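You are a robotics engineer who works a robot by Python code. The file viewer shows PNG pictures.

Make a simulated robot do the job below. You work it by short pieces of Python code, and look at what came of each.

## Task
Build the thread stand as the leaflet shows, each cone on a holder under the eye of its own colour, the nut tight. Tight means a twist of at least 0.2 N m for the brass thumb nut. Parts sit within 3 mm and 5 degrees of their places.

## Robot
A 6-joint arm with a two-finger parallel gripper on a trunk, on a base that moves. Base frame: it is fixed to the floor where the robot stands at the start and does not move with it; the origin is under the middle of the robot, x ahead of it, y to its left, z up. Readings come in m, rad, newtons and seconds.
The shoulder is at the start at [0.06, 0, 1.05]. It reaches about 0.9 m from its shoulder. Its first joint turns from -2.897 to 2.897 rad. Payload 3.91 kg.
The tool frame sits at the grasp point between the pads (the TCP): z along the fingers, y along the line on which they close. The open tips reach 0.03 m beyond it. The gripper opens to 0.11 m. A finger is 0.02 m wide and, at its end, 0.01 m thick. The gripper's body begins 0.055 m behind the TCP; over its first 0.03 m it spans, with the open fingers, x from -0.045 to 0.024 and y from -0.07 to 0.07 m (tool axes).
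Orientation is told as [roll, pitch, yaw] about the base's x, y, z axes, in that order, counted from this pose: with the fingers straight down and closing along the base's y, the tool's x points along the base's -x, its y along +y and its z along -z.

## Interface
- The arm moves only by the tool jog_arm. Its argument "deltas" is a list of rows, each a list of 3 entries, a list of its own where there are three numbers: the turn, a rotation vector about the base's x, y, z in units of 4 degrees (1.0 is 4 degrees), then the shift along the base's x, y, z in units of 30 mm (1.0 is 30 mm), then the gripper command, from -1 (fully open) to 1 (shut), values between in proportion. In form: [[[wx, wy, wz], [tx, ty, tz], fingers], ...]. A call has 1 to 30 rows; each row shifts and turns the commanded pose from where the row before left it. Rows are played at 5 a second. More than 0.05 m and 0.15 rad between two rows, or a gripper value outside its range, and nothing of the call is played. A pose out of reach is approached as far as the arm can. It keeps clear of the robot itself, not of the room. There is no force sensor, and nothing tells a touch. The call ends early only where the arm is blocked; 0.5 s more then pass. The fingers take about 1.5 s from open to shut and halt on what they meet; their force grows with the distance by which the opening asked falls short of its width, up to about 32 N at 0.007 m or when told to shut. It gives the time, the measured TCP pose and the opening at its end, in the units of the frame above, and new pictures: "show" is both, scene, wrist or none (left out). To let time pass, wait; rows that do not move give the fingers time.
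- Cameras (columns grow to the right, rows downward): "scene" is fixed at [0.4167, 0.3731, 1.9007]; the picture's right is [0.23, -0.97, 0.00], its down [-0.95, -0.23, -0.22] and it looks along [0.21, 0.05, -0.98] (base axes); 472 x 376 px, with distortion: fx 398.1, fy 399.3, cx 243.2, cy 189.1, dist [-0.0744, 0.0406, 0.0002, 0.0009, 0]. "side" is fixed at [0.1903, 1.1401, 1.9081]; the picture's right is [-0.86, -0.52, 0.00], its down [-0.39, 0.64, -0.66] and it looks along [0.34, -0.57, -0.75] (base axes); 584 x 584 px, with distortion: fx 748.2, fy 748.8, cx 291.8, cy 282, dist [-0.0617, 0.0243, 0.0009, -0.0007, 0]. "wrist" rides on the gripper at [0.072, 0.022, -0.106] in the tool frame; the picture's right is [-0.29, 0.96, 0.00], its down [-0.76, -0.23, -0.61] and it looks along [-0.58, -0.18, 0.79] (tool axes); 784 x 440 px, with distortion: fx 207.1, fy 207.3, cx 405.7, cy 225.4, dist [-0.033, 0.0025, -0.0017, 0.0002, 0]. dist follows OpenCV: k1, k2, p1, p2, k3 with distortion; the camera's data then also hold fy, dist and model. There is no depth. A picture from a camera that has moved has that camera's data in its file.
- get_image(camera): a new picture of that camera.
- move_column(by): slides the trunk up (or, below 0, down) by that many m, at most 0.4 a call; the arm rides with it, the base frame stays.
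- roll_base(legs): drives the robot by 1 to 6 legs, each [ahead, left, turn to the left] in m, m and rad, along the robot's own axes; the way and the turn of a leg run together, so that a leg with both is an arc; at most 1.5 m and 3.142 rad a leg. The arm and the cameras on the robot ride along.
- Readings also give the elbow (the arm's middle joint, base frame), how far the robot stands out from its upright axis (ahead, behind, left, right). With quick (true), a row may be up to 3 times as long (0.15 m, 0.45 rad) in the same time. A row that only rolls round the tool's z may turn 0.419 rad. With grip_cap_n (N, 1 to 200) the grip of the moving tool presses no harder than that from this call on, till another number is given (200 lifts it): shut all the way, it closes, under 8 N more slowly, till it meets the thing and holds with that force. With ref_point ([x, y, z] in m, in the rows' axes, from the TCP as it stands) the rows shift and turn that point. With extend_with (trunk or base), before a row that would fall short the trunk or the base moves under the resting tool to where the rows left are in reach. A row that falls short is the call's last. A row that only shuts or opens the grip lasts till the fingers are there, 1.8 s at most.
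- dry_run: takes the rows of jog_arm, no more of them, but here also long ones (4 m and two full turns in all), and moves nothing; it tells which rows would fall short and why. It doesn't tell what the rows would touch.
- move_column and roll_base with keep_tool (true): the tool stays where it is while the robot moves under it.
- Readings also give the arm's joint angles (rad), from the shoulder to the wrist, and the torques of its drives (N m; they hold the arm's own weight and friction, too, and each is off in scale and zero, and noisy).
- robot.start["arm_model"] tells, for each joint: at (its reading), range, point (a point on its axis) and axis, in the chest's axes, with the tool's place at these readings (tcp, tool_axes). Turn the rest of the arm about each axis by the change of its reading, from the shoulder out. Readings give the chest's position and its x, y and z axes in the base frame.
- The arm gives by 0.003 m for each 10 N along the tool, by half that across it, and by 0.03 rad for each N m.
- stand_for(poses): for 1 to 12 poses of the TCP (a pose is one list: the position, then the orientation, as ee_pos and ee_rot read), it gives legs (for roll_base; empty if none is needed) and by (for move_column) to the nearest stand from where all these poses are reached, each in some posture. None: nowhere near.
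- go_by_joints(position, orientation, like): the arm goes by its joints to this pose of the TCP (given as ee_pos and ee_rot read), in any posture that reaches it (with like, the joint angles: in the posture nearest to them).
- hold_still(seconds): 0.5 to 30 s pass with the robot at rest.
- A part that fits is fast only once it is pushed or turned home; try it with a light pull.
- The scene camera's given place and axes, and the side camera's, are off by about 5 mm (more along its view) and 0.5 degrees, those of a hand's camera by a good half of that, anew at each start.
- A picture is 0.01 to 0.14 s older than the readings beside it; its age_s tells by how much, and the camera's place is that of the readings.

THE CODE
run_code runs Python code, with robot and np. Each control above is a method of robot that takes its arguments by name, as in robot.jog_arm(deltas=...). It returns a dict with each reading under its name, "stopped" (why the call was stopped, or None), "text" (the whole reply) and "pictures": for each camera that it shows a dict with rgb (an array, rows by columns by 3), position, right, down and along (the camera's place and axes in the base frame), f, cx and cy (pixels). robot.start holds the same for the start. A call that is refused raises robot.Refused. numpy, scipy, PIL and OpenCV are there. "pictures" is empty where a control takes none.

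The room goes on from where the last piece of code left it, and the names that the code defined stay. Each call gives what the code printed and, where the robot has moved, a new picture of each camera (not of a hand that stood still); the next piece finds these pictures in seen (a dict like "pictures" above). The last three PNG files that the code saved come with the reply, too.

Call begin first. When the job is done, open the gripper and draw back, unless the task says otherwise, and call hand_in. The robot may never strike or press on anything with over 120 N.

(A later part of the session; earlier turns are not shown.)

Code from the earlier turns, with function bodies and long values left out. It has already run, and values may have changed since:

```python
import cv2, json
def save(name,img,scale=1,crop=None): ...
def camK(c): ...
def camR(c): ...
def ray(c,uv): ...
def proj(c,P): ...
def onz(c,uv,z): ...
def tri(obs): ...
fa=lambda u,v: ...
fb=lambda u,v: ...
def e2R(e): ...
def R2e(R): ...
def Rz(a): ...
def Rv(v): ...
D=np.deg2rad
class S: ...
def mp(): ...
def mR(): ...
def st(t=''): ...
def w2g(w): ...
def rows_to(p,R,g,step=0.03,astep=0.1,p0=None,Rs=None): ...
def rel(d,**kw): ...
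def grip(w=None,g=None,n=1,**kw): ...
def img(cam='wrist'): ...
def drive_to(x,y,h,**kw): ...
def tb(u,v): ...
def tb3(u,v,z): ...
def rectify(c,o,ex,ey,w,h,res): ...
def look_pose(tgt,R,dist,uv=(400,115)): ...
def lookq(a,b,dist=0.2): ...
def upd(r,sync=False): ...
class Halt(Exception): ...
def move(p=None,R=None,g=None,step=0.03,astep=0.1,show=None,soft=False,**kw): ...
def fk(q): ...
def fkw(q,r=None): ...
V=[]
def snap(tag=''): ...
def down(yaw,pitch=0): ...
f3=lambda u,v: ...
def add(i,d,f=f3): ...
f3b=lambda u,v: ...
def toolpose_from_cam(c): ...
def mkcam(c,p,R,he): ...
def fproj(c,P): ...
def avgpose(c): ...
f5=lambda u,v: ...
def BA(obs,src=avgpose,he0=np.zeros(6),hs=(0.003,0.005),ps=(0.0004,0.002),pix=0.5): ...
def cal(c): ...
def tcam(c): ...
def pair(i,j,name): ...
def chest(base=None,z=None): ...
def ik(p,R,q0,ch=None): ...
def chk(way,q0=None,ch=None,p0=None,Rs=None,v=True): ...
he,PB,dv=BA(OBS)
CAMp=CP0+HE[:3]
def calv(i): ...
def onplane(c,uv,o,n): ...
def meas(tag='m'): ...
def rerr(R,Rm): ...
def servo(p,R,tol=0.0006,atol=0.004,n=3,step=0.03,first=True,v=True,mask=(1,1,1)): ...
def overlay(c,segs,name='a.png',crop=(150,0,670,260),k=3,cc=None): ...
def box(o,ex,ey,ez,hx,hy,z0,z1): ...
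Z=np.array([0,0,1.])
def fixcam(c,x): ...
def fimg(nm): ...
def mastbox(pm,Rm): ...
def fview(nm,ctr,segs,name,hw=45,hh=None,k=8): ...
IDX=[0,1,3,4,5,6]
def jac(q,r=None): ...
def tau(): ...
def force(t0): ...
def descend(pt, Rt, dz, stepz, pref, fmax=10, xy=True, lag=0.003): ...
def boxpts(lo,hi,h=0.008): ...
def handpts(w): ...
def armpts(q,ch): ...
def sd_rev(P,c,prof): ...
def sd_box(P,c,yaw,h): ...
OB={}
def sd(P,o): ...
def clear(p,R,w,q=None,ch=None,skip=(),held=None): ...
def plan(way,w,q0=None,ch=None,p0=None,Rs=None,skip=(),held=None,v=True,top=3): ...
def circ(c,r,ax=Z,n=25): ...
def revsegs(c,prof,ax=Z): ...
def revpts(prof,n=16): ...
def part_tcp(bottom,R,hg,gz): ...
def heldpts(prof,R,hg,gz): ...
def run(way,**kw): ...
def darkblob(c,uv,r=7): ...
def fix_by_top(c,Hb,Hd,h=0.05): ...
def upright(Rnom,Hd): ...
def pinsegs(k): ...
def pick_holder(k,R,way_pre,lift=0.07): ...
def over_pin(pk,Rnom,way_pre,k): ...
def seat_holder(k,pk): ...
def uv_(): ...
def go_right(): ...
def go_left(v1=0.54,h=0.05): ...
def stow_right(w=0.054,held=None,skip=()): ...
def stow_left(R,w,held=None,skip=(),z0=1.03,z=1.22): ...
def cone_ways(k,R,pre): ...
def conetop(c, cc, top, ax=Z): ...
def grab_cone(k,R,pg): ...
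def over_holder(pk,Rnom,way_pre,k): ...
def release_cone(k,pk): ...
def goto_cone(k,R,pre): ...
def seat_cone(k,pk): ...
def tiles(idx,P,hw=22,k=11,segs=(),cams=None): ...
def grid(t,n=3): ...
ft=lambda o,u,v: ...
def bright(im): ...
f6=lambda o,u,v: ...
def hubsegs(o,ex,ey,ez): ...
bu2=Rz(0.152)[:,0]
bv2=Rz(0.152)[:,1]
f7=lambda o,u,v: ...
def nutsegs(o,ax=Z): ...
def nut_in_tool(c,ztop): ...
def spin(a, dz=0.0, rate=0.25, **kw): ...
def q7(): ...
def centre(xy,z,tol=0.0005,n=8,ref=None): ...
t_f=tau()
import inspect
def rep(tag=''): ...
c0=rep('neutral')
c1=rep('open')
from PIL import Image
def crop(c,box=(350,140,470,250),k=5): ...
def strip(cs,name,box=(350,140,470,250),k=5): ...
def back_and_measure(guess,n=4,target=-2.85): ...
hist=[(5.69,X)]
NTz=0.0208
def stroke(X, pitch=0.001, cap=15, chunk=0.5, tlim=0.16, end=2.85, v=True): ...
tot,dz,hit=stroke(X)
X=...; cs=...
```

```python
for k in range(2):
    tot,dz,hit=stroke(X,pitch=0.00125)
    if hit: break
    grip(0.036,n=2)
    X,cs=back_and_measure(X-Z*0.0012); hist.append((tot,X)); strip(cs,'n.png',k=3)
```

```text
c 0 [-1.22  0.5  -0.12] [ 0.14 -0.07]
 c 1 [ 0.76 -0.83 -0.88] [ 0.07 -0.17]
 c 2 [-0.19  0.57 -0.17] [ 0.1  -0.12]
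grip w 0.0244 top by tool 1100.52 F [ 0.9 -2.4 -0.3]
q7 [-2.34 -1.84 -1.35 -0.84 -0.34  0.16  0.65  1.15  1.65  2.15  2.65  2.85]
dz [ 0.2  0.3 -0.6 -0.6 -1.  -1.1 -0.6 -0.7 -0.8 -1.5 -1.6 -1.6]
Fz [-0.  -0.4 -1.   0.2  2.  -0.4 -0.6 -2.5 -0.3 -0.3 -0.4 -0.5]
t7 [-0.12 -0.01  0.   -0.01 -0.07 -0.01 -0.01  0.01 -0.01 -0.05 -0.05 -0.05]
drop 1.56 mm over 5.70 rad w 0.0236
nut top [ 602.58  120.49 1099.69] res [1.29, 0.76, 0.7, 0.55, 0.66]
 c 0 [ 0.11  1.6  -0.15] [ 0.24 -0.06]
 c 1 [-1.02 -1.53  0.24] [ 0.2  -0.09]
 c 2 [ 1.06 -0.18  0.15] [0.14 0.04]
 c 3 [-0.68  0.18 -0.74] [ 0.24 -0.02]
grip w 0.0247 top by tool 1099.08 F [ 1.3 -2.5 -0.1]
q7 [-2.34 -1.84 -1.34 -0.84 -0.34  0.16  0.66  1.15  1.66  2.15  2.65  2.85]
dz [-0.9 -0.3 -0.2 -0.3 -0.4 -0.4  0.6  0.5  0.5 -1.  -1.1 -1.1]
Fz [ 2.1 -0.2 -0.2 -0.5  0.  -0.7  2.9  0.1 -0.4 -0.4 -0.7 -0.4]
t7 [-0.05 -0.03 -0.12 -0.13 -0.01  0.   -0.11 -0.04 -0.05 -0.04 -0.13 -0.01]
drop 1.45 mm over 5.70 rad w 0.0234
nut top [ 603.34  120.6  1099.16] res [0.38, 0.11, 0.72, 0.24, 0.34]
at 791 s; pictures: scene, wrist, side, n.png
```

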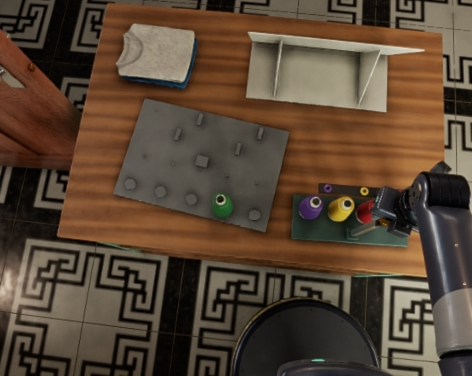

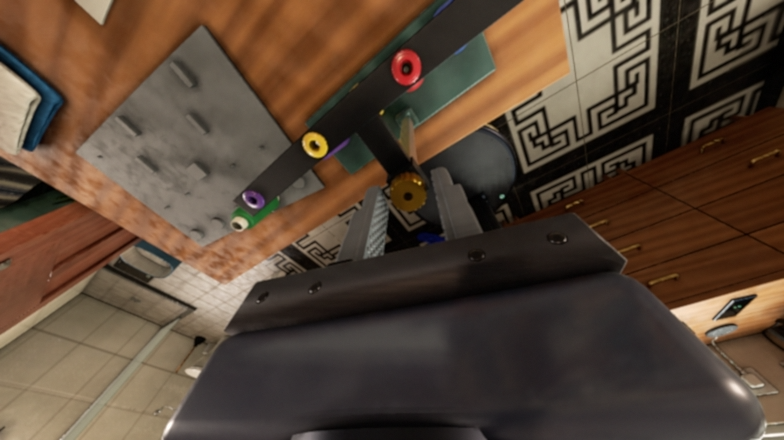

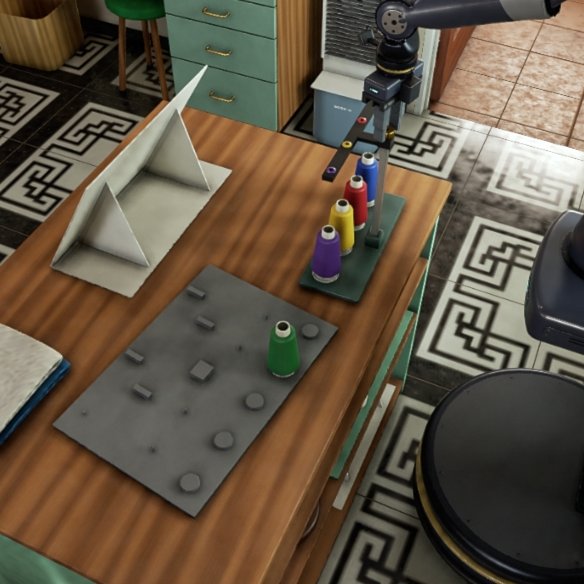

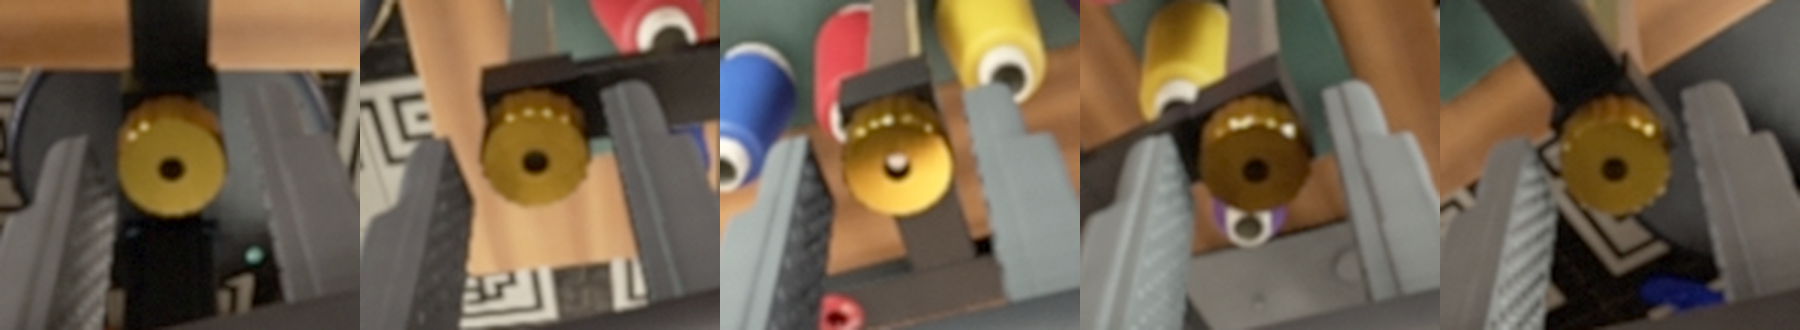

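```python
zt=1.0990
for k in range(2):
    tot,dz,hit=stroke(np.array([0.6029,0.1207,zt]),pitch=0.00125,chunk=0.4)
    zt-=0.00125*tot/(2*np.pi)
    if hit: break
    grip(0.036,n=2)
    X,cs=back_and_measure(np.array([0.6029,0.1207,zt])); hist.append((tot,X)); strip(cs,'n.png',k=3)
print(zt)
```

```text
c 0 [-1.    0.58 -0.37] [-0.12  0.27]
 c 1 [0.34 0.21 0.9 ] [0.02 0.03]
grip w 0.0248 top by tool 1097.65 F [ 2.  -1.6 -0.2]
torque!
q7 [-2.45 -2.05 -1.65 -1.25 -0.85 -0.44 -0.04  0.35  0.74  1.14]
dz [-0.1 -0.3 -0.6 -0.7 -0.7 -0.7 -0.2 -0.3 -0.3 -0.2]
Fz [ 2.7  0.4 -0.4 -0.3 -0.2 -0.5 -0.4 -0.4 -0.4  1.7]
t7 [-0.04 -0.06 -0.14 -0.07 -0.03  0.02 -0.03  0.15  0.16  0.2 ]
drop 0.22 mm over 4.00 rad w 0.0235
1.0982042252845405
at 801 s; pictures: scene, wrist, side
```

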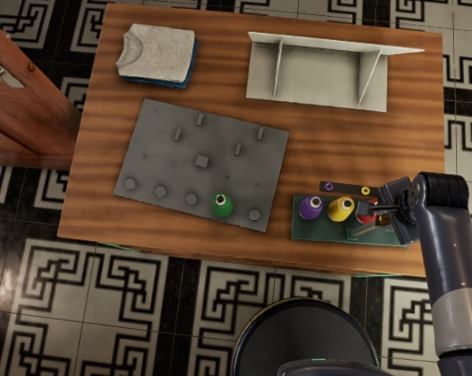

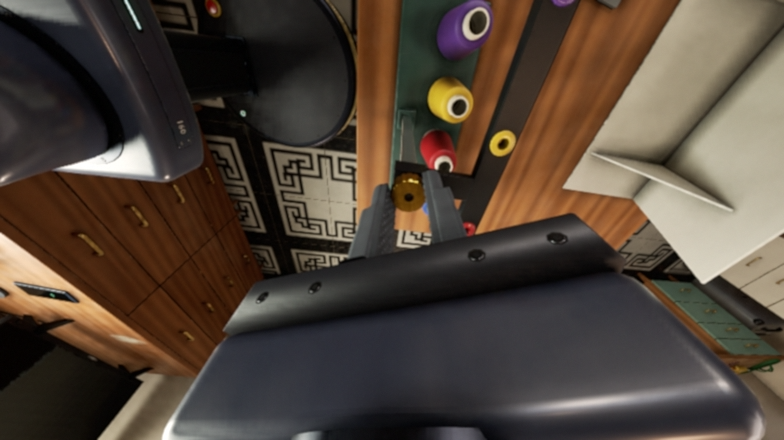

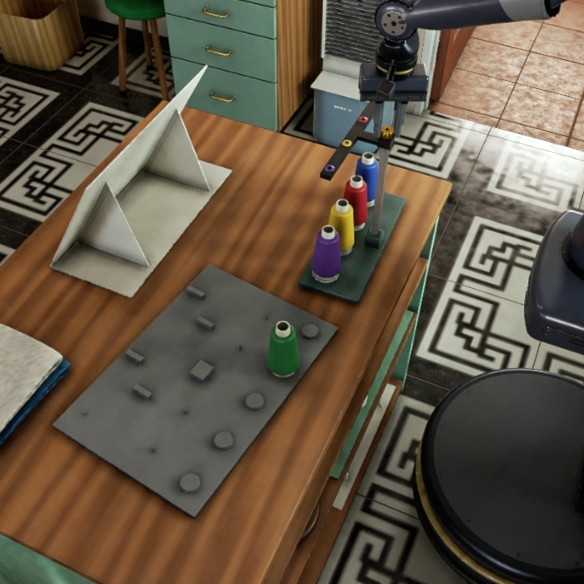

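```python
c0=rep('held')
grip(0.036,n=2)
c1=rep('open')
X,cs=back_and_measure(np.array([0.6029,0.1207,1.098]))
strip([c0,c1]+cs[1:],'n.png',k=3)
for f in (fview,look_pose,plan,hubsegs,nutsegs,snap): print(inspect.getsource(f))
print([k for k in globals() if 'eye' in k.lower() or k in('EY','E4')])
print(PB)
```

```text
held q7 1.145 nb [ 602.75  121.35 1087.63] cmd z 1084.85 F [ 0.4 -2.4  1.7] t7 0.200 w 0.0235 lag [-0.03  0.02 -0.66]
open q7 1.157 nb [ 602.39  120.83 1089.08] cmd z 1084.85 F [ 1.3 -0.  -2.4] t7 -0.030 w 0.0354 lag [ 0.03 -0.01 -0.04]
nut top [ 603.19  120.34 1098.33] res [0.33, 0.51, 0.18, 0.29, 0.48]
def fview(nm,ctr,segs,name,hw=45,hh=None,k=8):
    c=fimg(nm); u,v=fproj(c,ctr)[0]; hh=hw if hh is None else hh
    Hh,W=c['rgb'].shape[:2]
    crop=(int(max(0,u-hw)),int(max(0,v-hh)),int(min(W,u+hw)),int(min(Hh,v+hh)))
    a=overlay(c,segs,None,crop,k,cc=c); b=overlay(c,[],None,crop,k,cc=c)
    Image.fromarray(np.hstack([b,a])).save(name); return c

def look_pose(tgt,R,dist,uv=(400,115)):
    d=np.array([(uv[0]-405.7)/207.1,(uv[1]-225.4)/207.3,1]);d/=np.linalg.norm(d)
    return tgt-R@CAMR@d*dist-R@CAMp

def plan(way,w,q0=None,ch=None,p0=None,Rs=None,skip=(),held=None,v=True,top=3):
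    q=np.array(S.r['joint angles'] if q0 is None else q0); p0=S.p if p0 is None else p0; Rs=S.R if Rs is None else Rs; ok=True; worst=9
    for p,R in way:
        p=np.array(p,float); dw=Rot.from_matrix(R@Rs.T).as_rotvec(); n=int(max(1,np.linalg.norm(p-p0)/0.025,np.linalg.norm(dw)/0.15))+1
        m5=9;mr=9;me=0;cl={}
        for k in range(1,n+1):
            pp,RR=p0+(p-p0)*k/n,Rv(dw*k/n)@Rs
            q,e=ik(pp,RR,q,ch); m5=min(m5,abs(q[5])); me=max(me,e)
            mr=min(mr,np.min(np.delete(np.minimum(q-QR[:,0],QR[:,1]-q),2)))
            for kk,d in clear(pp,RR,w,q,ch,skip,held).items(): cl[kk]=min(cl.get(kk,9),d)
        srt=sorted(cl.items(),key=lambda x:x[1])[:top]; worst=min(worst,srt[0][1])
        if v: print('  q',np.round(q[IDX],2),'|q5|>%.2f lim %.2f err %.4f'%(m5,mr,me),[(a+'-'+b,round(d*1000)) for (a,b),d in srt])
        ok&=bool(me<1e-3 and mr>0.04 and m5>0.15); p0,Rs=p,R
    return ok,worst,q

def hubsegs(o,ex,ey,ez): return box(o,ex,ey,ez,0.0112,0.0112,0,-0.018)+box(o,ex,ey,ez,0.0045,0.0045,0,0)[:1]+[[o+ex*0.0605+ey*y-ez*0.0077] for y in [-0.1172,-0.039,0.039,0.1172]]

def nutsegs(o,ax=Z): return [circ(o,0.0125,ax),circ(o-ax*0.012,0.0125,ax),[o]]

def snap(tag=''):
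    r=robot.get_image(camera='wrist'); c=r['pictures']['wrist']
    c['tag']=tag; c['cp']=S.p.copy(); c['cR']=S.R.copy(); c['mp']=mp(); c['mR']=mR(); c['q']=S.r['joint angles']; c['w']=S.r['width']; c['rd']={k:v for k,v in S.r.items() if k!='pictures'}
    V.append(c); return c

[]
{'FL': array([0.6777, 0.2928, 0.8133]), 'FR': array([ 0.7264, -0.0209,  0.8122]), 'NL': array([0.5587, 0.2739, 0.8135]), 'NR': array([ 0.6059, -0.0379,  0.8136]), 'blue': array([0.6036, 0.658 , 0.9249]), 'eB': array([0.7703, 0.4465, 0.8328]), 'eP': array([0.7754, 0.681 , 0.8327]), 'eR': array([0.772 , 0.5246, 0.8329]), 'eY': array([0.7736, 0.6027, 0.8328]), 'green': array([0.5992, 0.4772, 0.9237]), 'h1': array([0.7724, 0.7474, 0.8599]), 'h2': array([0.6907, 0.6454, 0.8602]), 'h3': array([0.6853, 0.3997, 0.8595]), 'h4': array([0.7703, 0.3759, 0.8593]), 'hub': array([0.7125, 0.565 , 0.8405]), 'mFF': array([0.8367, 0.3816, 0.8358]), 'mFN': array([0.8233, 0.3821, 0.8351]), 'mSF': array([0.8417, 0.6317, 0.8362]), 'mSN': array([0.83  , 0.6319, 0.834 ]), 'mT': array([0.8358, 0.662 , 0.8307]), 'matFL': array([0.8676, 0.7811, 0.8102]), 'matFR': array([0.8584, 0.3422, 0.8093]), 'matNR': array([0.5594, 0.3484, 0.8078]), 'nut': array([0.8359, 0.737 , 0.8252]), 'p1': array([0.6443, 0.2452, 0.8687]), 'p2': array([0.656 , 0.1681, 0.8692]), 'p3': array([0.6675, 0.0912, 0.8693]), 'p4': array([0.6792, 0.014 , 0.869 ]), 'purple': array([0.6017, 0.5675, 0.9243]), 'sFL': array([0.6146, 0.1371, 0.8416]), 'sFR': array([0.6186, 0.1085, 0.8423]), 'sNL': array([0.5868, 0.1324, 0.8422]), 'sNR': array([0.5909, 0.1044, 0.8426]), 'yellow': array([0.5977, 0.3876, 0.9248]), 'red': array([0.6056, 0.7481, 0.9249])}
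at 806 s; pictures: scene, wrist, side
```

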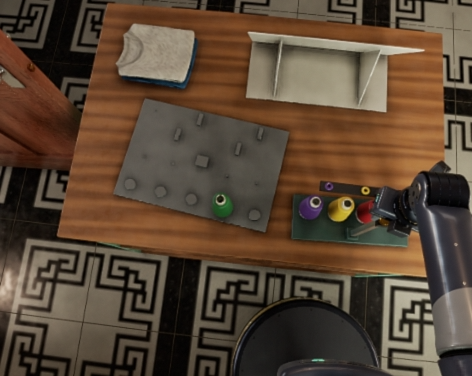

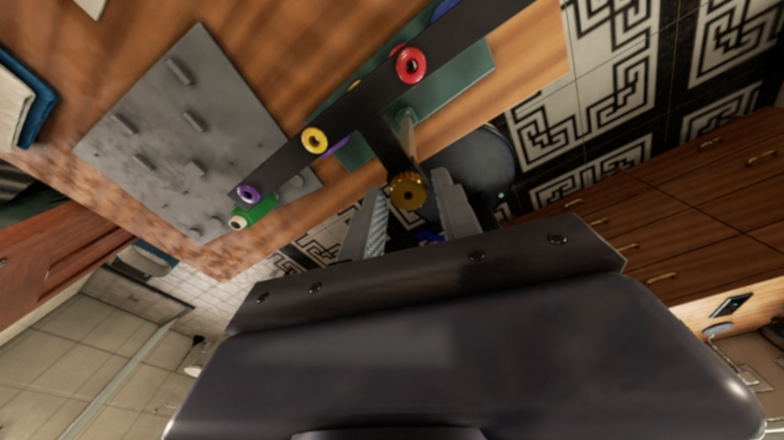

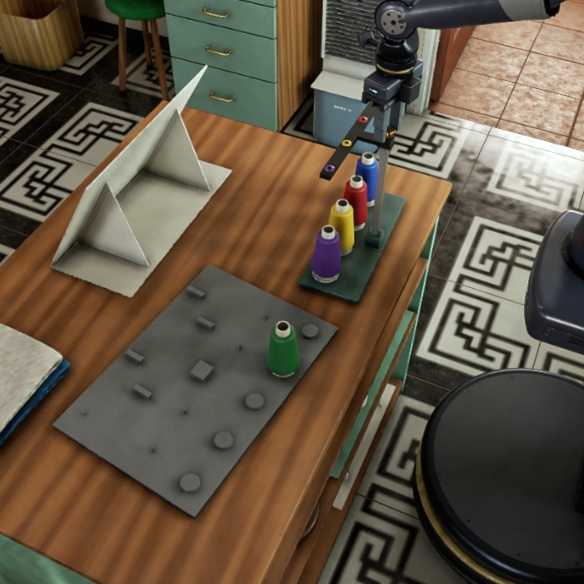

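```python
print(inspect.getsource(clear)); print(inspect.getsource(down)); print({k:[np.round(x,3) if hasattr(x,'__len__') else x for x in v] if isinstance(v,(list,tuple)) else v for k,v in OB.items()} if isinstance(OB,dict) else OB)
grip(0.045)
rel([0,0,0.05],step=0.015)
rep('up')
print(S.r['text'])
```

```text
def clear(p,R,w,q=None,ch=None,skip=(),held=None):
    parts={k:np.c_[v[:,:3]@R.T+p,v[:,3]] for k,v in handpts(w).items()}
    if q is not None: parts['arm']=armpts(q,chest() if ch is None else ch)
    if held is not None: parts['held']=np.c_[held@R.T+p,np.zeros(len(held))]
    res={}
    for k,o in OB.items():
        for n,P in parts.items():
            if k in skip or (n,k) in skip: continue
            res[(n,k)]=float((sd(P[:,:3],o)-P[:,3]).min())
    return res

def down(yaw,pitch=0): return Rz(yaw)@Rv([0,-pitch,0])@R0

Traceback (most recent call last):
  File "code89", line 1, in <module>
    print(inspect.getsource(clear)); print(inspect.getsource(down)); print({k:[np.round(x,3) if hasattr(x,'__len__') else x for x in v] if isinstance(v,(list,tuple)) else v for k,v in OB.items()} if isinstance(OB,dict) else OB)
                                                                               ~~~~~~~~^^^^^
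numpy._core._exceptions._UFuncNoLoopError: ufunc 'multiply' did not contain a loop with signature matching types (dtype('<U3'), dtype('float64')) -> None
at 806 s; pictures: none, as the robot has not moved
```

```python
for k,v in OB.items(): print(k,v)
grip(0.045)
rel([0,0,0.05],step=0.015)
rep('up')
print(S.r['text'])
```

```text
h1 ('rev', array([0.6675, 0.0912, 0.814 ]), [(0, 0), (0.026, 0), (0.026, 0.004), (0.019, 0.004), (0.015, 0.046), (0.0125, 0.05), (0, 0.05)])
h2 ('rev', array([0.6443, 0.2452, 0.814 ]), [(0, 0), (0.026, 0), (0.026, 0.004), (0.019, 0.004), (0.015, 0.046), (0.0125, 0.05), (0, 0.05)])
h3 ('rev', array([0.656 , 0.1681, 0.814 ]), [(0, 0), (0.026, 0), (0.026, 0.004), (0.019, 0.004), (0.015, 0.046), (0.0125, 0.05), (0, 0.05)])
h4 ('rev', array([0.6792, 0.014 , 0.814 ]), [(0, 0), (0.026, 0), (0.026, 0.004), (0.019, 0.004), (0.015, 0.046), (0.0125, 0.05), (0, 0.05)])
red ('rev', array([0.6675, 0.0912, 0.8177]), [(0, 0), (0.0235, 0), (0.0235, 0.008), (0.029, 0.009), (0.021, 0.097), (0.0125, 0.102), (0.0125, 0.1152), (0, 0.1152)])
blue ('rev', array([0.6792, 0.014 , 0.8177]), [(0, 0), (0.0235, 0), (0.0235, 0.008), (0.029, 0.009), (0.021, 0.097), (0.0125, 0.102), (0.0125, 0.1152), (0, 0.1152)])
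purple ('rev', array([0.6443, 0.2452, 0.8177]), [(0, 0), (0.0235, 0), (0.0235, 0.008), (0.029, 0.009), (0.021, 0.097), (0.0125, 0.102), (0.0125, 0.1152), (0, 0.1152)])
green ('rev', array([0.5992, 0.4772, 0.8095]), [(0, 0), (0.0235, 0), (0.0235, 0.008), (0.029, 0.009), (0.021, 0.097), (0.0125, 0.102), (0.0125, 0.1152), (0, 0.1152)])
yellow ('rev', array([0.656 , 0.1681, 0.8177]), [(0, 0), (0.0235, 0), (0.0235, 0.008), (0.029, 0.009), (0.021, 0.097), (0.0125, 0.102), (0.0125, 0.1152), (0, 0.1152)])
p1 ('rev', array([0.6443, 0.2452, 0.813 ]), [(0, 0), (0.003, 0), (0.003, 0.057), (0, 0.057)])
p2 ('rev', array([0.656 , 0.1681, 0.813 ]), [(0, 0), (0.003, 0), (0.003, 0.057), (0, 0.057)])
p3 ('rev', array([0.6675, 0.0912, 0.813 ]), [(0, 0), (0.003, 0), (0.003, 0.057), (0, 0.057)])
p4 ('rev', array([0.6792, 0.014 , 0.813 ]), [(0, 0), (0.003, 0), (0.003, 0.057), (0, 0.057)])
mast ('box', [np.float64(0.602757836556794), np.float64(0.12062002069989436), 0.94], np.float64(0.14975620919500227), [0.007, 0.007, 0.125])
sock ('box', [np.float64(0.602757836556794), np.float64(0.12062002069989436), 0.828], np.float64(0.14975620919500227), [0.015, 0.015, 0.015])
plate ('box', array([0.6422, 0.127 , 0.807 ]), np.float64(0.14975620919500227), [0.061, 0.159, 0.0065])
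mat ('box', [0.7135, 0.565, 0.805], -0.022, [0.15, 0.22, 0.0045])
table ('box', array([0.8541, 0.4165, 0.4   ]), 0.127, [0.39, 0.55, 0.401])
easel ('box', array([1.0616, 0.2918, 0.935 ]), 0.127, [0.11, 0.22, 0.14])
shirts ('box', [1.01, 0.8, 0.82], 0.127, [0.1, 0.125, 0.025])
ped ('box', [np.float64(0.7131321099065107), np.float64(0.564974421138166), 0.816], np.float64(-0.021488156311691233), [0.015, 0.015, 0.0065])
hub ('box', array([0.6029, 0.1206, 1.0738]), 0.152, [0.0115, 0.0115, 0.009])
bar ('box', array([0.6627, 0.1298, 1.0708]), 0.152, [0.011, 0.131, 0.007])
stem ('box', array([0.6326, 0.1251, 1.0698]), 0.152, [0.02, 0.009, 0.006])
stud ('rev', array([0.6029, 0.1206, 1.0828]), [(0, 0), (0.003, 0), (0.003, 0.012), (0, 0.012)])
up q7 -2.857 nb [ 602.57  120.26 1137.43] cmd z 1134.85 F [ 1.  -0.7 -0.5] t7 -0.110 w 0.0443 lag [-0.12 -0.37 -0.33]
clock: 808.1
ee_pos: [0.6021, 0.1196, 1.1679]
ee_rot: [0.001, -0.003, 2.982]
width: 0.0443
joint angles: [0.007, 0.384, 0.0, 1.415, 0.002, 1.344, -2.857]
joint torques: [-0.5, -13.33, 0.81, -6.71, -0.1, 0.12, -0.11]
elbow: [0.2811, 0.0801, 1.4803]
joints allow a turn about the tool's z of: [5.76, 0.0]
trunk travel left (down, up): [-0.57, 0.02]
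robot x, y, heading: [0.1159, 0.0571, 0.132]
stands out: [0.578, 0.296, 0.296, 0.296]
chest position: [0.1183, 0.0583, 1.1304]
chest axes: [[0.9915, 0.1301, -0.0006], [-0.1301, 0.9915, -0.0005], [0.0005, 0.0005, 1.0]]
at 808 s; pictures: scene, wrist, side
```

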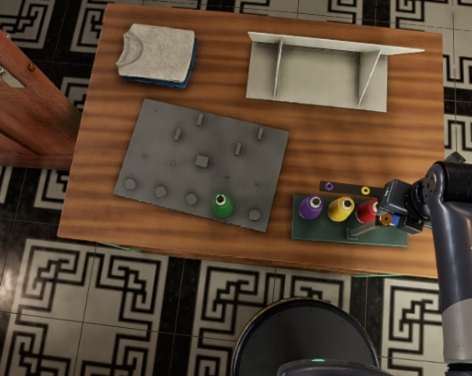

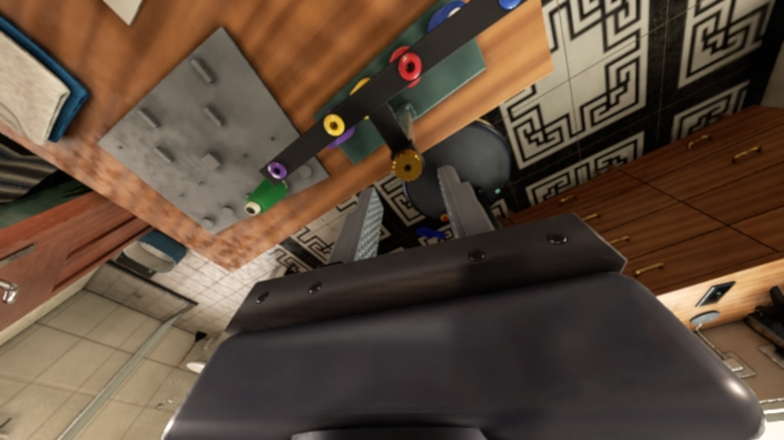

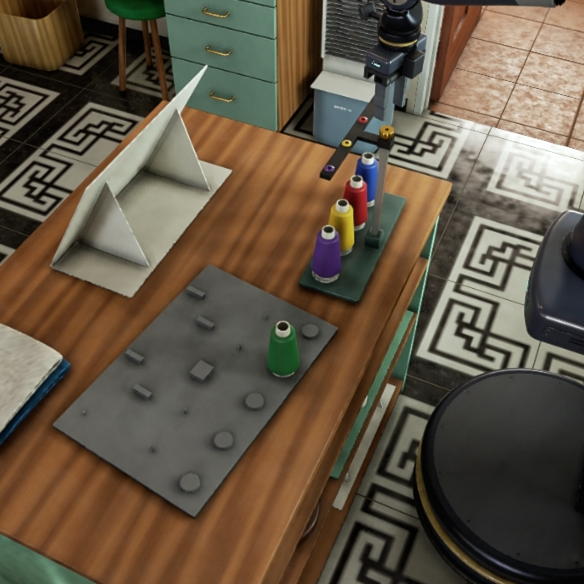

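```python
OB['nut']=('rev',np.array([0.6029,0.1206,1.0828]),[(0,0),(0.013,0),(0.013,0.016),(0,0.016)])
tg=np.array([0.6029,0.1206,1.085])
q=np.array(S.r['joint angles']); 
R1=down(0.13)
for yaw in (-1.3,-0.9,-0.5,0.13,0.7,1.1,1.5):
  for pit in (60,70):
    R=down(yaw,D(pit)); p=look_pose(tg,R,0.11,(410,160))
    q0,e=ik(S.p+Z*0.02,R1,np.r_[q[:6],0.0],None)
    print(yaw,pit,np.round(p,3),'camz %.3f'%((p+R@CAMp)[2]))
    ok,w,qq=plan([(p+Z*0.06,R),(p,R)],0.045,q0=q0,p0=S.p+Z*0.02,Rs=R1,v=False); print('   ',ok,round(w,3),np.round(qq[IDX],2))
```

```text
-1.3 60 [0.598 0.102 1.111] camz 1.105
    True 0.005 [-0.37  0.61  1.63 -1.02  1.42  2.26]
-1.3 70 [0.597 0.106 1.114] camz 1.086
    True 0.005 [-0.42  0.68  1.63 -1.13  1.53  2.35]
-0.9 60 [0.606 0.101 1.111] camz 1.105
    True 0.005 [-0.37  0.48  1.85 -1.27  1.1   2.21]
-0.9 70 [0.603 0.105 1.114] camz 1.086
    True 0.005 [-0.42  0.55  1.88 -1.42  1.24  2.38]
-0.5 60 [0.613 0.104 1.111] camz 1.105
    True 0.005 [-0.28  0.37  2.03 -1.64  0.76  2.25]
-0.5 70 [0.609 0.106 1.114] camz 1.086
    True 0.005 [-0.34  0.43  2.09 -1.86  0.94  2.5 ]
0.13 60 [0.621 0.113 1.111] camz 1.105
    False 0.005 [ 0.04  0.29  2.14 -0.09 -0.34  0.07]
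0.13 70 [0.616 0.112 1.114] camz 1.086
    False 0.005 [ 0.04  0.35  2.23 -0.06 -0.65  0.03]
0.7 60 [0.622 0.124 1.111] camz 1.105
    True 0.005 [ 0.31  0.38  2.    1.66  0.73 -2.24]
0.7 70 [0.618 0.121 1.114] camz 1.086
    True 0.005 [ 0.36  0.44  2.06  1.89  0.91 -2.5 ]
1.1 60 [0.619 0.131 1.111] camz 1.105
    True 0.005 [ 0.38  0.5   1.81  1.3   1.07 -2.19]
1.1 70 [0.617 0.127 1.114] camz 1.086
    True 0.005 [ 0.43  0.56  1.85  1.45  1.2  -2.36]
1.5 60 [0.614 0.137 1.111] camz 1.105
    True 0.005 [ 0.37  0.63  1.59  1.05  1.38 -2.22]
1.5 70 [0.614 0.132 1.114] camz 1.086
    True 0.005 [ 0.42  0.7   1.6   1.17  1.49 -2.32]
at 808 s; pictures: none, as the robot has not moved
```

```python
R=down(1.0,D(70)); p=look_pose(tg,R,0.125,(410,135))
print(np.round(p,3),np.round(p+R@CAMp,3))
way=[(S.p+Z*0.02,down(1.9)),(S.p+Z*0.02,down(1.0)),(np.r_[p[:2]-0.02*np.array([np.cos(1),np.sin(1)]),1.19],R),(p-0.02*np.array([np.cos(1),np.sin(1),0]),R),(p,R)]
ok,w,qq=plan(way,0.045); print(ok,w)
if ok and w>0.015:
    run(way,step=0.02,astep=0.1)
    pm,Rm,c=meas('lowview'); cLow=c
    o=np.array([0.6029,0.1206,1.0828]); ex=np.r_[bu2[:2],0]; ey=np.r_[bv2[:2],0]
    u,v=np.round(fproj(cal(c),tg)[0]).astype(int)
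    a=overlay(c,[],None,(u-50,v-50,u+50,v+60),7); b=overlay(c,hubsegs(o,ex,ey,Z)+nutsegs(o+Z*0.0152),None,(u-50,v-50,u+50,v+60),7)
    Image.fromarray(np.hstack([bright(a),b])).save('low.png')
```

```text
[0.612 0.112 1.127] [0.53  0.02  1.099]
  q [-0.    0.38  1.37 -0.    1.39 -1.77] |q5|>1.34 lim 0.29 err 0.0000 [('finger-nut', 41), ('finger-stud', 47), ('finger-hub', 56)]
  q [-0.    0.38  1.37 -0.    1.39 -0.87] |q5|>1.39 lim 0.62 err 0.0000 [('finger-nut', 58), ('finger-stud', 64), ('finger-hub', 73)]
  q [ 0.52  0.35  1.86  1.38  1.22 -2.14] |q5|>1.06 lim 0.71 err 0.0000 [('finger-nut', 57), ('finger-stud', 63), ('finger-hub', 73)]
  q [ 0.52  0.49  1.92  1.46  1.19 -2.35] |q5|>1.19 lim 0.65 err 0.0000 [('finger-nut', 8), ('finger-stud', 14), ('finger-hub', 24)]
  q [ 0.46  0.5   1.9   1.5   1.16 -2.34] |q5|>1.16 lim 0.65 err 0.0000 [('finger-nut', 8), ('finger-stud', 16), ('finger-hub', 24)]
True 0.007762417027105353
at 808 s; pictures: none, as the robot has not moved
```

```python
R=down(1.0,D(70)); p=look_pose(tg,R,0.125,(410,125))
print(np.round(p,3),np.round(p+R@CAMp,3))
way=[(S.p+Z*0.02,down(1.9)),(S.p+Z*0.02,down(1.0)),(np.r_[p[:2]-0.02*np.array([np.cos(1),np.sin(1)]),1.19],R),(p-0.02*np.array([np.cos(1),np.sin(1),0]),R),(p,R)]
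best=None
for wv in (0.0,0.09,0.11):
    ok,w,qq=plan(way,wv,v=False); print(wv,ok,w)
    if ok and (best is None or w>best[1]): best=(wv,w)
if best and best[1]>0.015:
    grip(best[0])
    run(way,step=0.02,astep=0.1)
    pm,Rm,c=meas('lowview'); cLow=c
    o=np.array([0.6029,0.1206,1.0828]); ex=np.r_[bu2[:2],0]; ey=np.r_[bv2[:2],0]
    u,v=np.round(fproj(cal(c),tg)[0]).astype(int)
    a=overlay(c,[],None,(u-50,v-50,u+50,v+60),7); b=overlay(c,hubsegs(o,ex,ey,Z)+nutsegs(o+Z*0.0152),None,(u-50,v-50,u+50,v+60),7)
    Image.fromarray(np.hstack([bright(a),b])).save('low.png')
```

```text
[0.613 0.112 1.131] [0.532 0.019 1.103]
0.0 True 0.012516759666363356
0.09 True 0.02233130716987923
0.11 True 0.0311046239423972
at 819 s; pictures: scene, wrist, side, low.png
```

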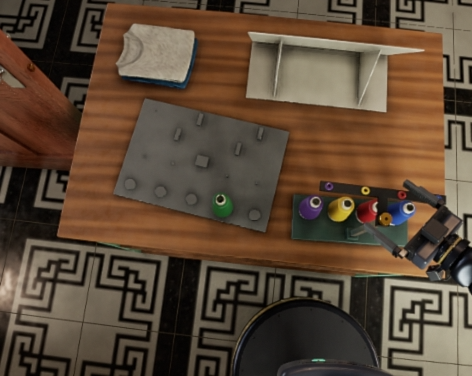

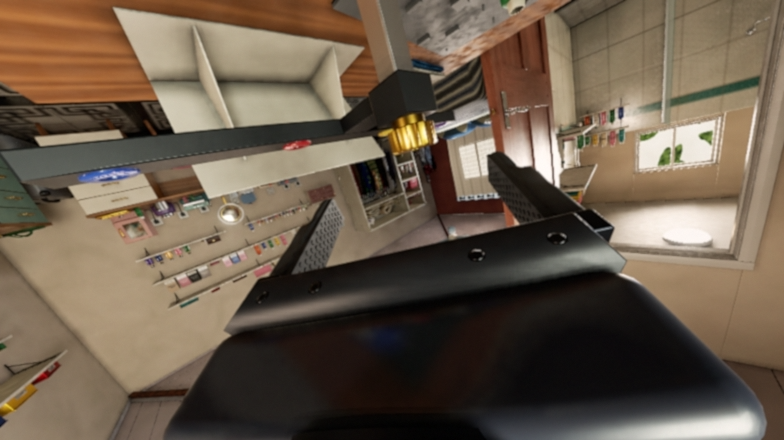

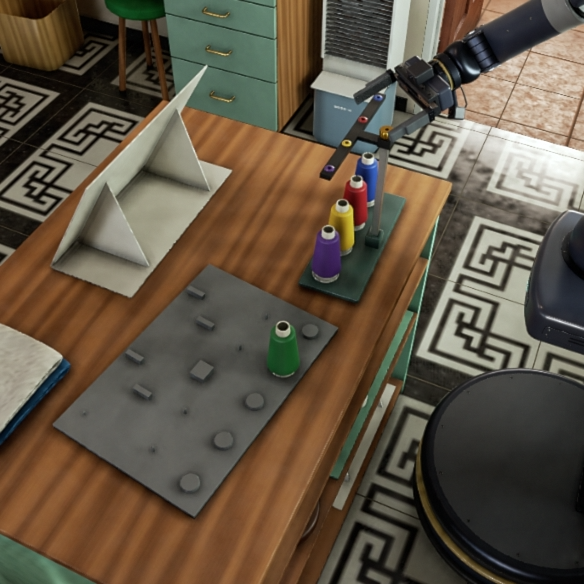

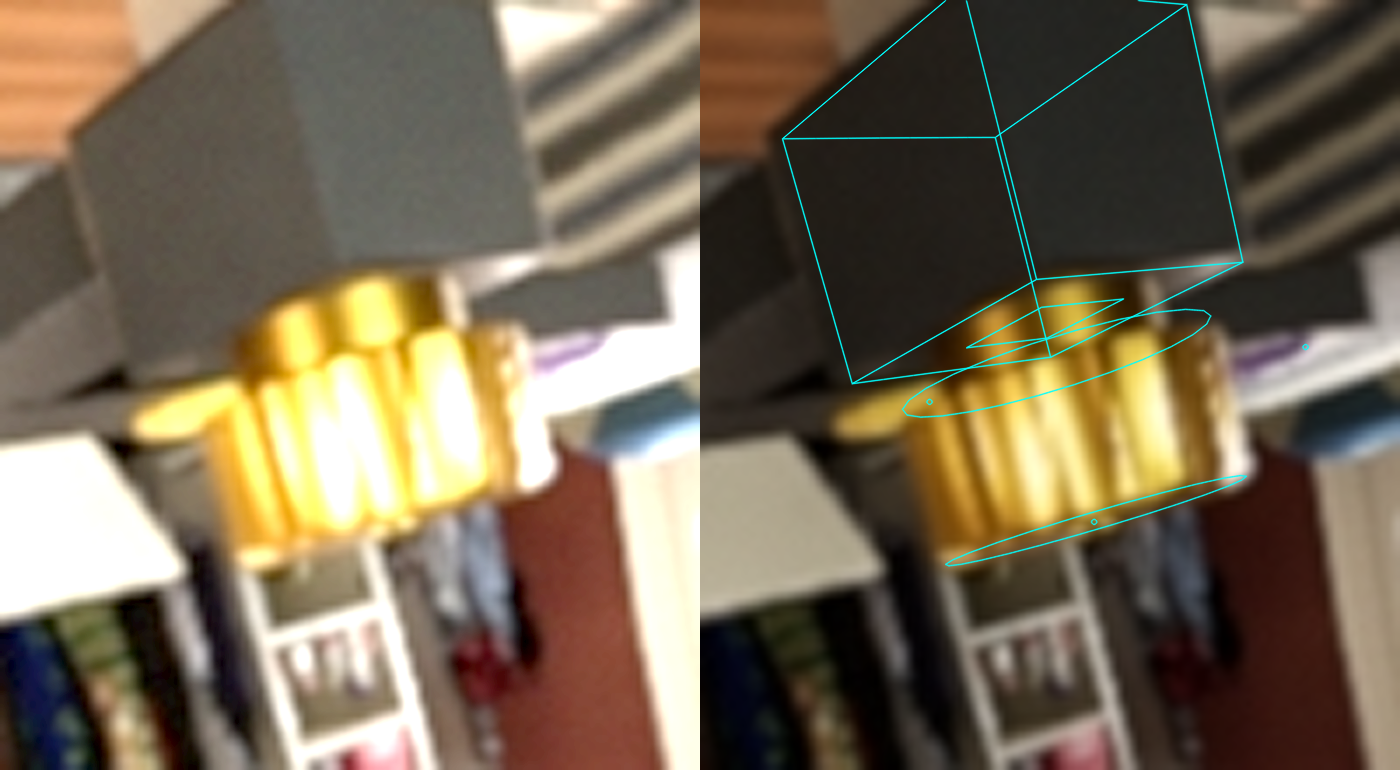

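```python
def eyeuv(c,P,col,r=22):
    cc=cal(c); uv=fproj(cc,P)[0]
    if not(25<uv[0]<760 and 15<uv[1]<420): return None
    im=c['rgb'].astype(float); hsv=cv2.cvtColor(c['rgb'],cv2.COLOR_RGB2HSV)
    H,Sa,Va=[hsv[...,i].astype(int) for i in range(3)]
    m={'purple':(H>125)&(H<160)&(Sa>70),'yellow':(H>19)&(H<35)&(Sa>110)&(Va>90),'red':((H>168)|(H<4))&(Sa>120),'blue':(H>100)&(H<125)&(Sa>110)}[col]
    return uv,m
def eyes_model(o,yaw,dz=-0.0077):
    ex=np.array([np.cos(yaw),np.sin(yaw),0]); ey=np.array([-np.sin(yaw),np.cos(yaw),0])
    return {k:o+ex*0.0605+ey*y+Z*dz for k,y in zip(['purple','yellow','red','blue'],[0.1172,0.039,-0.039,-0.1172])}
o=np.array([0.6029,0.1206,1.0828])
E0=eyes_model(o,0.152)
idx=[i for i in range(len(V)-8,len(V))]
for i in idx: print(i,V[i]['tag'],round(V[i]['q'][6],2),round(V[i]['w'],3),np.round(V[i]['mp'],3))
sel=idx[1:7]
rows=[]
for k,P in E0.items():
    row=[]
    for i in sel:
        cc=cal(V[i]); u,v=np.round(fproj(cc,P)[0]).astype(int); hw=26
        if hw<u<784-hw and hw<v<440-hw: row.append(overlay(V[i],[[P],circ(P,0.0085,Z)],None,(u-hw,v-hw,u+hw,v+hw),5,cc=cc))
        else: row.append(np.zeros((260,260,3),np.uint8))
    rows.append(np.hstack(row))
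Image.fromarray(np.vstack(rows)).save('eyes.png')
```

```text
421 m 1.16 0.035 [0.602 0.12  1.119]
422 m 1.16 0.035 [0.602 0.12  1.119]
423 m 0.15 0.035 [0.602 0.12  1.119]
424 m -0.86 0.035 [0.602 0.12  1.118]
425 m -1.85 0.035 [0.602 0.12  1.118]
426 m -2.86 0.035 [0.602 0.121 1.119]
427 m -2.86 0.044 [0.602 0.12  1.168]
428 lowview -2.33 0.11 [0.613 0.111 1.133]
at 819 s; pictures: eyes.png
```

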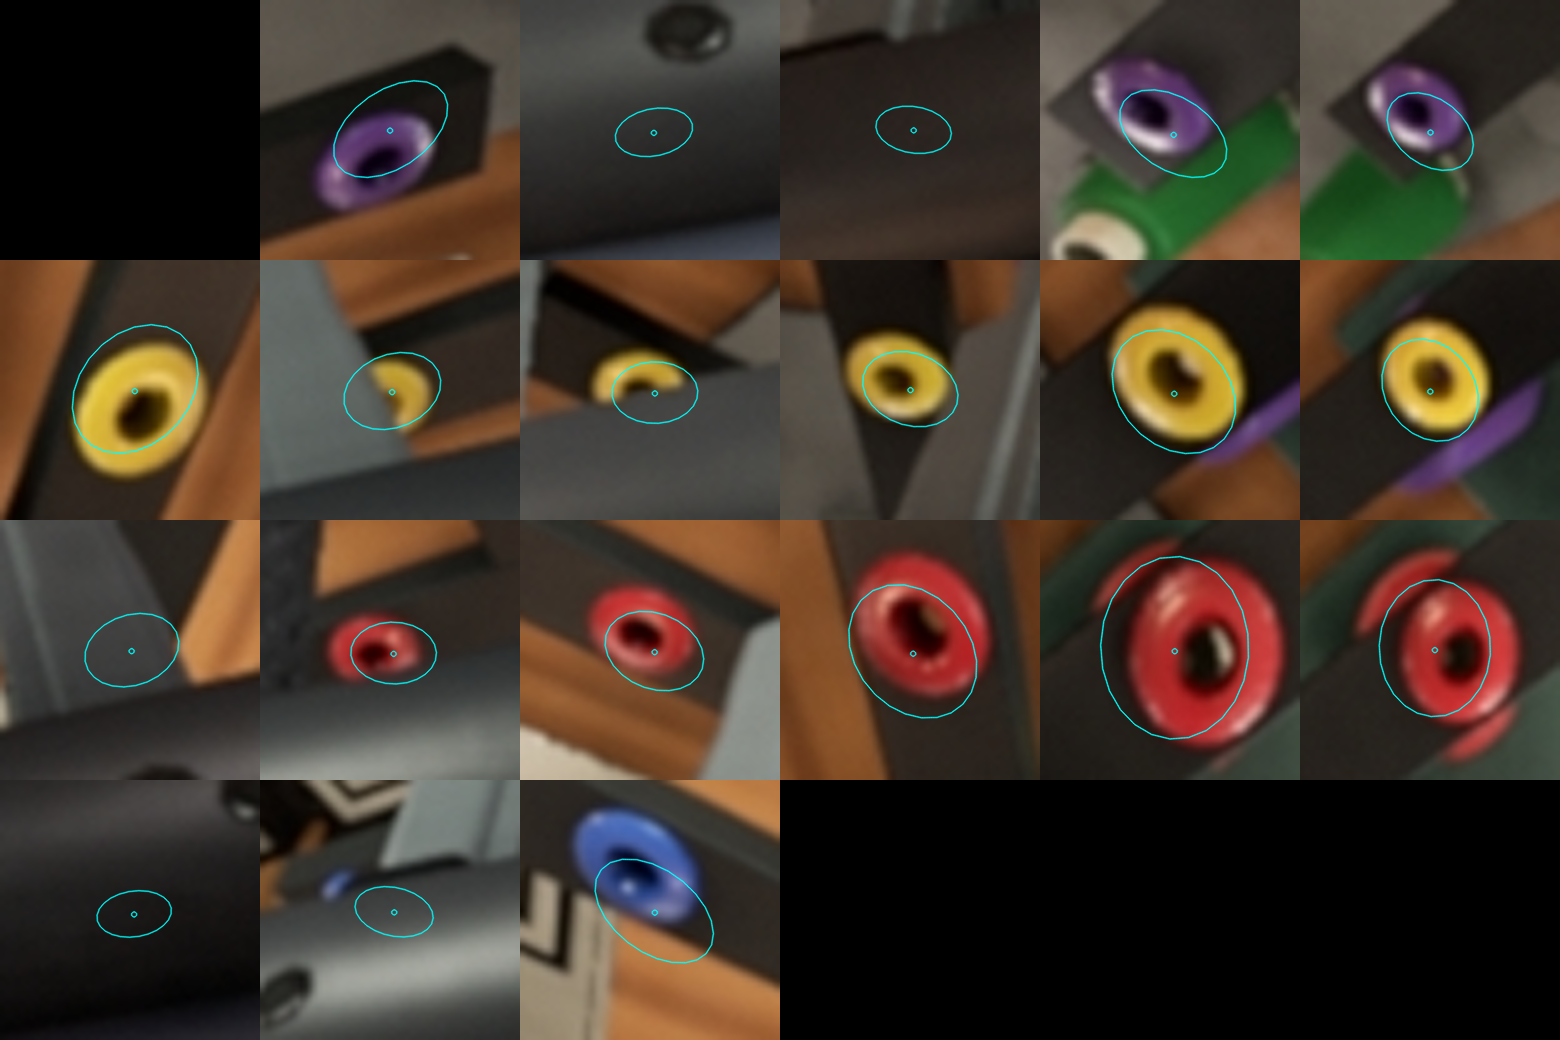

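```python
obs={'purple':{1:(115,161),4:(110,108),5:(117,107)},'yellow':{0:(141,150),3:(117,115),4:(138,112),5:(136,115)},'red':{1:(114,128),2:(122,110),3:(142,104),4:(166,133),5:(160,132)},'blue':{2:(116,86)}}
from scipy.optimize import least_squares
pix=[]
for k,d in obs.items():
    L=[]
    for j,(a,b) in d.items():
        cc=cal(V[sel[j]]); u,v=np.round(fproj(cc,E0[k])[0]).astype(int)
        uv=np.array([u-26+(a+0.5)/5-0.5,v-26+(b+0.5)/5-0.5]); L.append((cc,uv)); pix.append((k,cc,uv))
    if len(L)>1:
        r=least_squares(lambda P:np.concatenate([fproj(cc,P)[0]-uv for cc,uv in L]),E0[k]); print(k,np.round(r.x*1000,1),np.round((r.x-E0[k])*1000,1),np.round(r.fun,1))
def fitguide(pix):
    def res(x):
        Rg=Rz(0.152)@Rv(x[3:6]); oo=o+x[:3]
        E={k:oo+Rg@np.array([0.0605,y,-0.0077]) for k,y in zip(['purple','yellow','red','blue'],[0.1172,0.039,-0.039,-0.1172])}
        return np.concatenate([fproj(cc,E[k])[0]-uv for k,cc,uv in pix]+[x[:3]/0.001*[1,1,1]])
    r=least_squares(res,np.zeros(6)); print('shift',np.round(r.x[:3]*1000,2),'rot deg',np.round(np.rad2deg(r.x[3:]),2),'rms',np.sqrt(np.mean(r.fun**2)).round(2)); return r.x
fitguide(pix)
print('pin yaw',np.arctan2(-(PB['p1']-PB['p4'])[0],(PB['p1']-PB['p4'])[1]))
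```

```text
purple [ 650.2  244.1 1075.5] [ 5.2 -1.5  0.4] [ 0.1  0.1  0.4 -0.2 -0.4  0.1]
yellow [ 658.9  166.  1074.8] [ 2.1 -2.3 -0.3] [-0.6  0.1  0.2  0.4 -0.1 -0.1 -0.5 -0.4]
red [ 666.8   87.8 1074.2] [-1.8 -3.5 -0.9] [-0.  -0.   0.1  0.3  0.6  0.3  0.4 -0.3 -0.1 -0.3]
shift [-0.37 -0.28  0.05] rot deg [ 0.44  0.01 -2.7 ] rms 0.49
pin yaw 0.14975620919500227
at 819 s; pictures: none, as the robot has not moved
```

```python
hx=np.array([np.cos(1),np.sin(1),0])
ptop=np.array([0.6029,0.1206,1.185])
way=[(S.p-0.02*hx+Z*0.0,S.R),(np.r_[(S.p-0.02*hx)[:2],1.19],S.R),(ptop,down(1.0)),(ptop,down(-0.4)),(ptop,down(-1.95))]
ok,w,qq=plan(way,0.11); print(ok,w)
assert ok and w>0.015
run(way,step=0.02,astep=0.12)
grip(0.042)
ref=np.array([-0.0002,0.0001,0.0185])
centre([0.6029,0.1206],1.0982+0.02,tol=0.001,n=3,ref=ref)
rel([0,0,-0.02],step=0.008)
centre([0.6030,0.1206],1.0982,tol=0.0005,n=6,ref=ref)
# free baseline of the wrist torque while turning clockwise
B=[];Lg=[]
for i in range(6):
    spin(0.02); B.append(tau()[-1]); pm,Rm,c=meas(); Lg.append(rerr(S.R,Rm)@S.R[:,2])
print(q7(),np.round(B,2),np.mean(B),np.round(Lg,4))
print(nut_in_tool(c,1.0982)[0]*1000)
```

```text
q [ 0.52  0.48  1.91  1.45  1.2  -2.33] |q5|>1.18 lim 0.67 err 0.0000 [('finger-nut', 31), ('finger-bar', 34), ('finger-hub', 38)]
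  q [ 0.52  0.35  1.85  1.38  1.22 -2.13] |q5|>1.20 lim 0.74 err 0.0000 [('finger-nut', 43), ('finger-stud', 53), ('finger-bar', 53)]
  q [ 0.    0.38  1.37 -0.    1.39 -0.87] |q5|>1.06 lim 0.61 err 0.0000 [('finger-nut', 68), ('finger-stud', 77), ('finger-bar', 77)]
  q [ 0.    0.38  1.37 -0.    1.39  0.53] |q5|>1.39 lim 0.61 err 0.0000 [('finger-nut', 71), ('finger-bar', 78), ('finger-stud', 80)]
  q [ 0.    0.38  1.37 -0.    1.39  2.08] |q5|>1.39 lim 0.61 err 0.0000 [('finger-nut', 71), ('finger-bar', 78), ('finger-stem', 80)]
True 0.0311046239423972
 c 0 [  2.37   0.36 -50.63] [0.18 0.02]
 c 1 [  0.29   2.43 -22.38] [0.17 0.01]
 c 2 [ 0.26 -1.06 -9.23] [0.18 0.03]
 c 0 [ 0.69 -0.28 -5.41] [ 0.21 -0.06]
 c 1 [-0.87  0.87 -1.48] [0.18 0.04]
 c 2 [ 0.2   0.1  -1.77] [0.13 0.08]
 c 3 [ 0.25  0.11 -1.77] [0.13 0.08]
 c 4 [ 0.1  -0.93  0.81] [0.13 0.05]
 c 5 [ 1.12 -0.39  0.49] [0.16 0.08]
2.189 [-0.03 -0.06 -0.02 -0.05 -0.06 -0.05] -0.045000000000000005 [0.008  0.0095 0.0047 0.0067 0.0035 0.0062]
[-0.7044 -0.6997 18.5127]
at 842 s; pictures: scene, wrist, side
```

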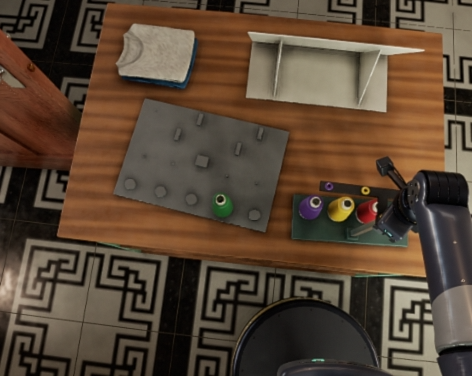

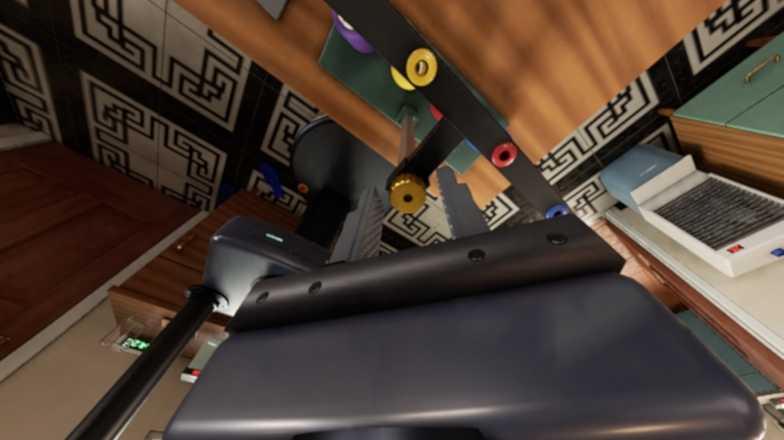

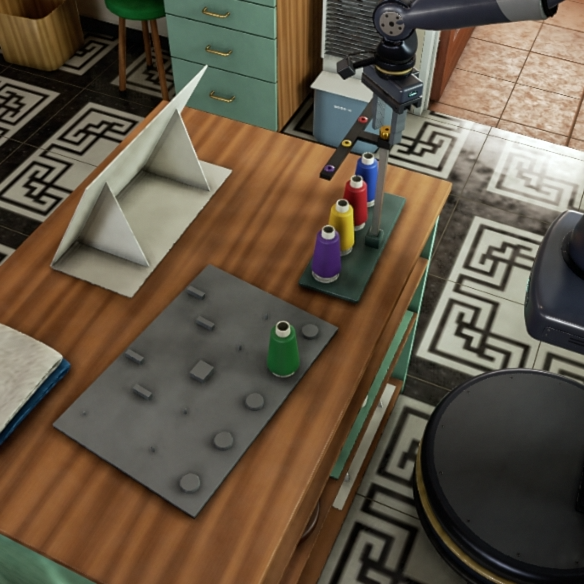

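```python
t70=-0.045
grip(g=1,grip_cap_n=200)
pm,Rm,c=meas(); cT0=c; print('w',S.r['width'],'F',np.round(force(t_f),1),'t7',tau()[-1]-t70)
TT=[];cT=[c]
for i in range(10):
    spin(0.025); pm,Rm,c=meas(); cT.append(c); t=tau()[-1]-t70; TT.append(t)
    print(i,'q7 %.3f'%q7(),'tq %.2f'%t,'lag %.4f'%(rerr(S.R,Rm)@S.R[:,2]-0.0064),'w',S.r['width'],'F',np.round(force(t_f),1),np.round(pm*1000,1))
    if t>0.38: break
def platesegs():
    return [[PB['FL'],PB['FR'],PB['NR'],PB['NL'],PB['FL']]]
a=overlay(cT0,platesegs(),None,(280,0,580,230),3); b=overlay(c,platesegs(),None,(280,0,580,230),3)
Image.fromarray(np.hstack([a,b])).save('t.png')
```

```text
w 0.0246 F [ 2.5 -2.3 -3. ] t7 -0.075
0 q7 2.201 tq 0.29 lag 0.0126 w 0.0246 F [ 0.4 -2.5 -2.9] [ 603.8  121.4 1117.5]
1 q7 2.232 tq 0.29 lag 0.0043 w 0.0246 F [ 0.7 -2.3 -3.5] [ 603.9  121.6 1117. ]
2 q7 2.251 tq 0.28 lag 0.0108 w 0.0246 F [ 0.1 -2.3 -3.1] [ 603.9  121.4 1117.9]
3 q7 2.283 tq 0.27 lag 0.0074 w 0.0246 F [-0.2 -0.4 -3.3] [ 603.2  121.8 1117.8]
4 q7 2.304 tq 0.26 lag 0.0104 w 0.0246 F [-0.5  0.4 -3.4] [ 603.4  121.8 1116.6]
5 q7 2.334 tq 0.29 lag 0.0074 w 0.0246 F [-0.6  0.6 -3.4] [ 603.5  121.7 1117.2]
6 q7 2.356 tq 0.32 lag 0.0099 w 0.0246 F [-0.9  1.1 -3.7] [ 603.4  122.5 1117.3]
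7 q7 2.377 tq 0.33 lag 0.0100 w 0.0246 F [-0.3 -1.  -3.7] [ 603.8  122.  1117.8]
8 q7 2.403 tq 0.33 lag 0.0111 w 0.0246 F [-0.5  0.4 -3.6] [ 603.1  121.8 1117.4]
9 q7 2.433 tq 0.32 lag 0.0079 w 0.0246 F [-0.7  1.  -3.5] [ 602.8  121.4 1117. ]
at 847 s; pictures: scene, wrist, side, t.png
```

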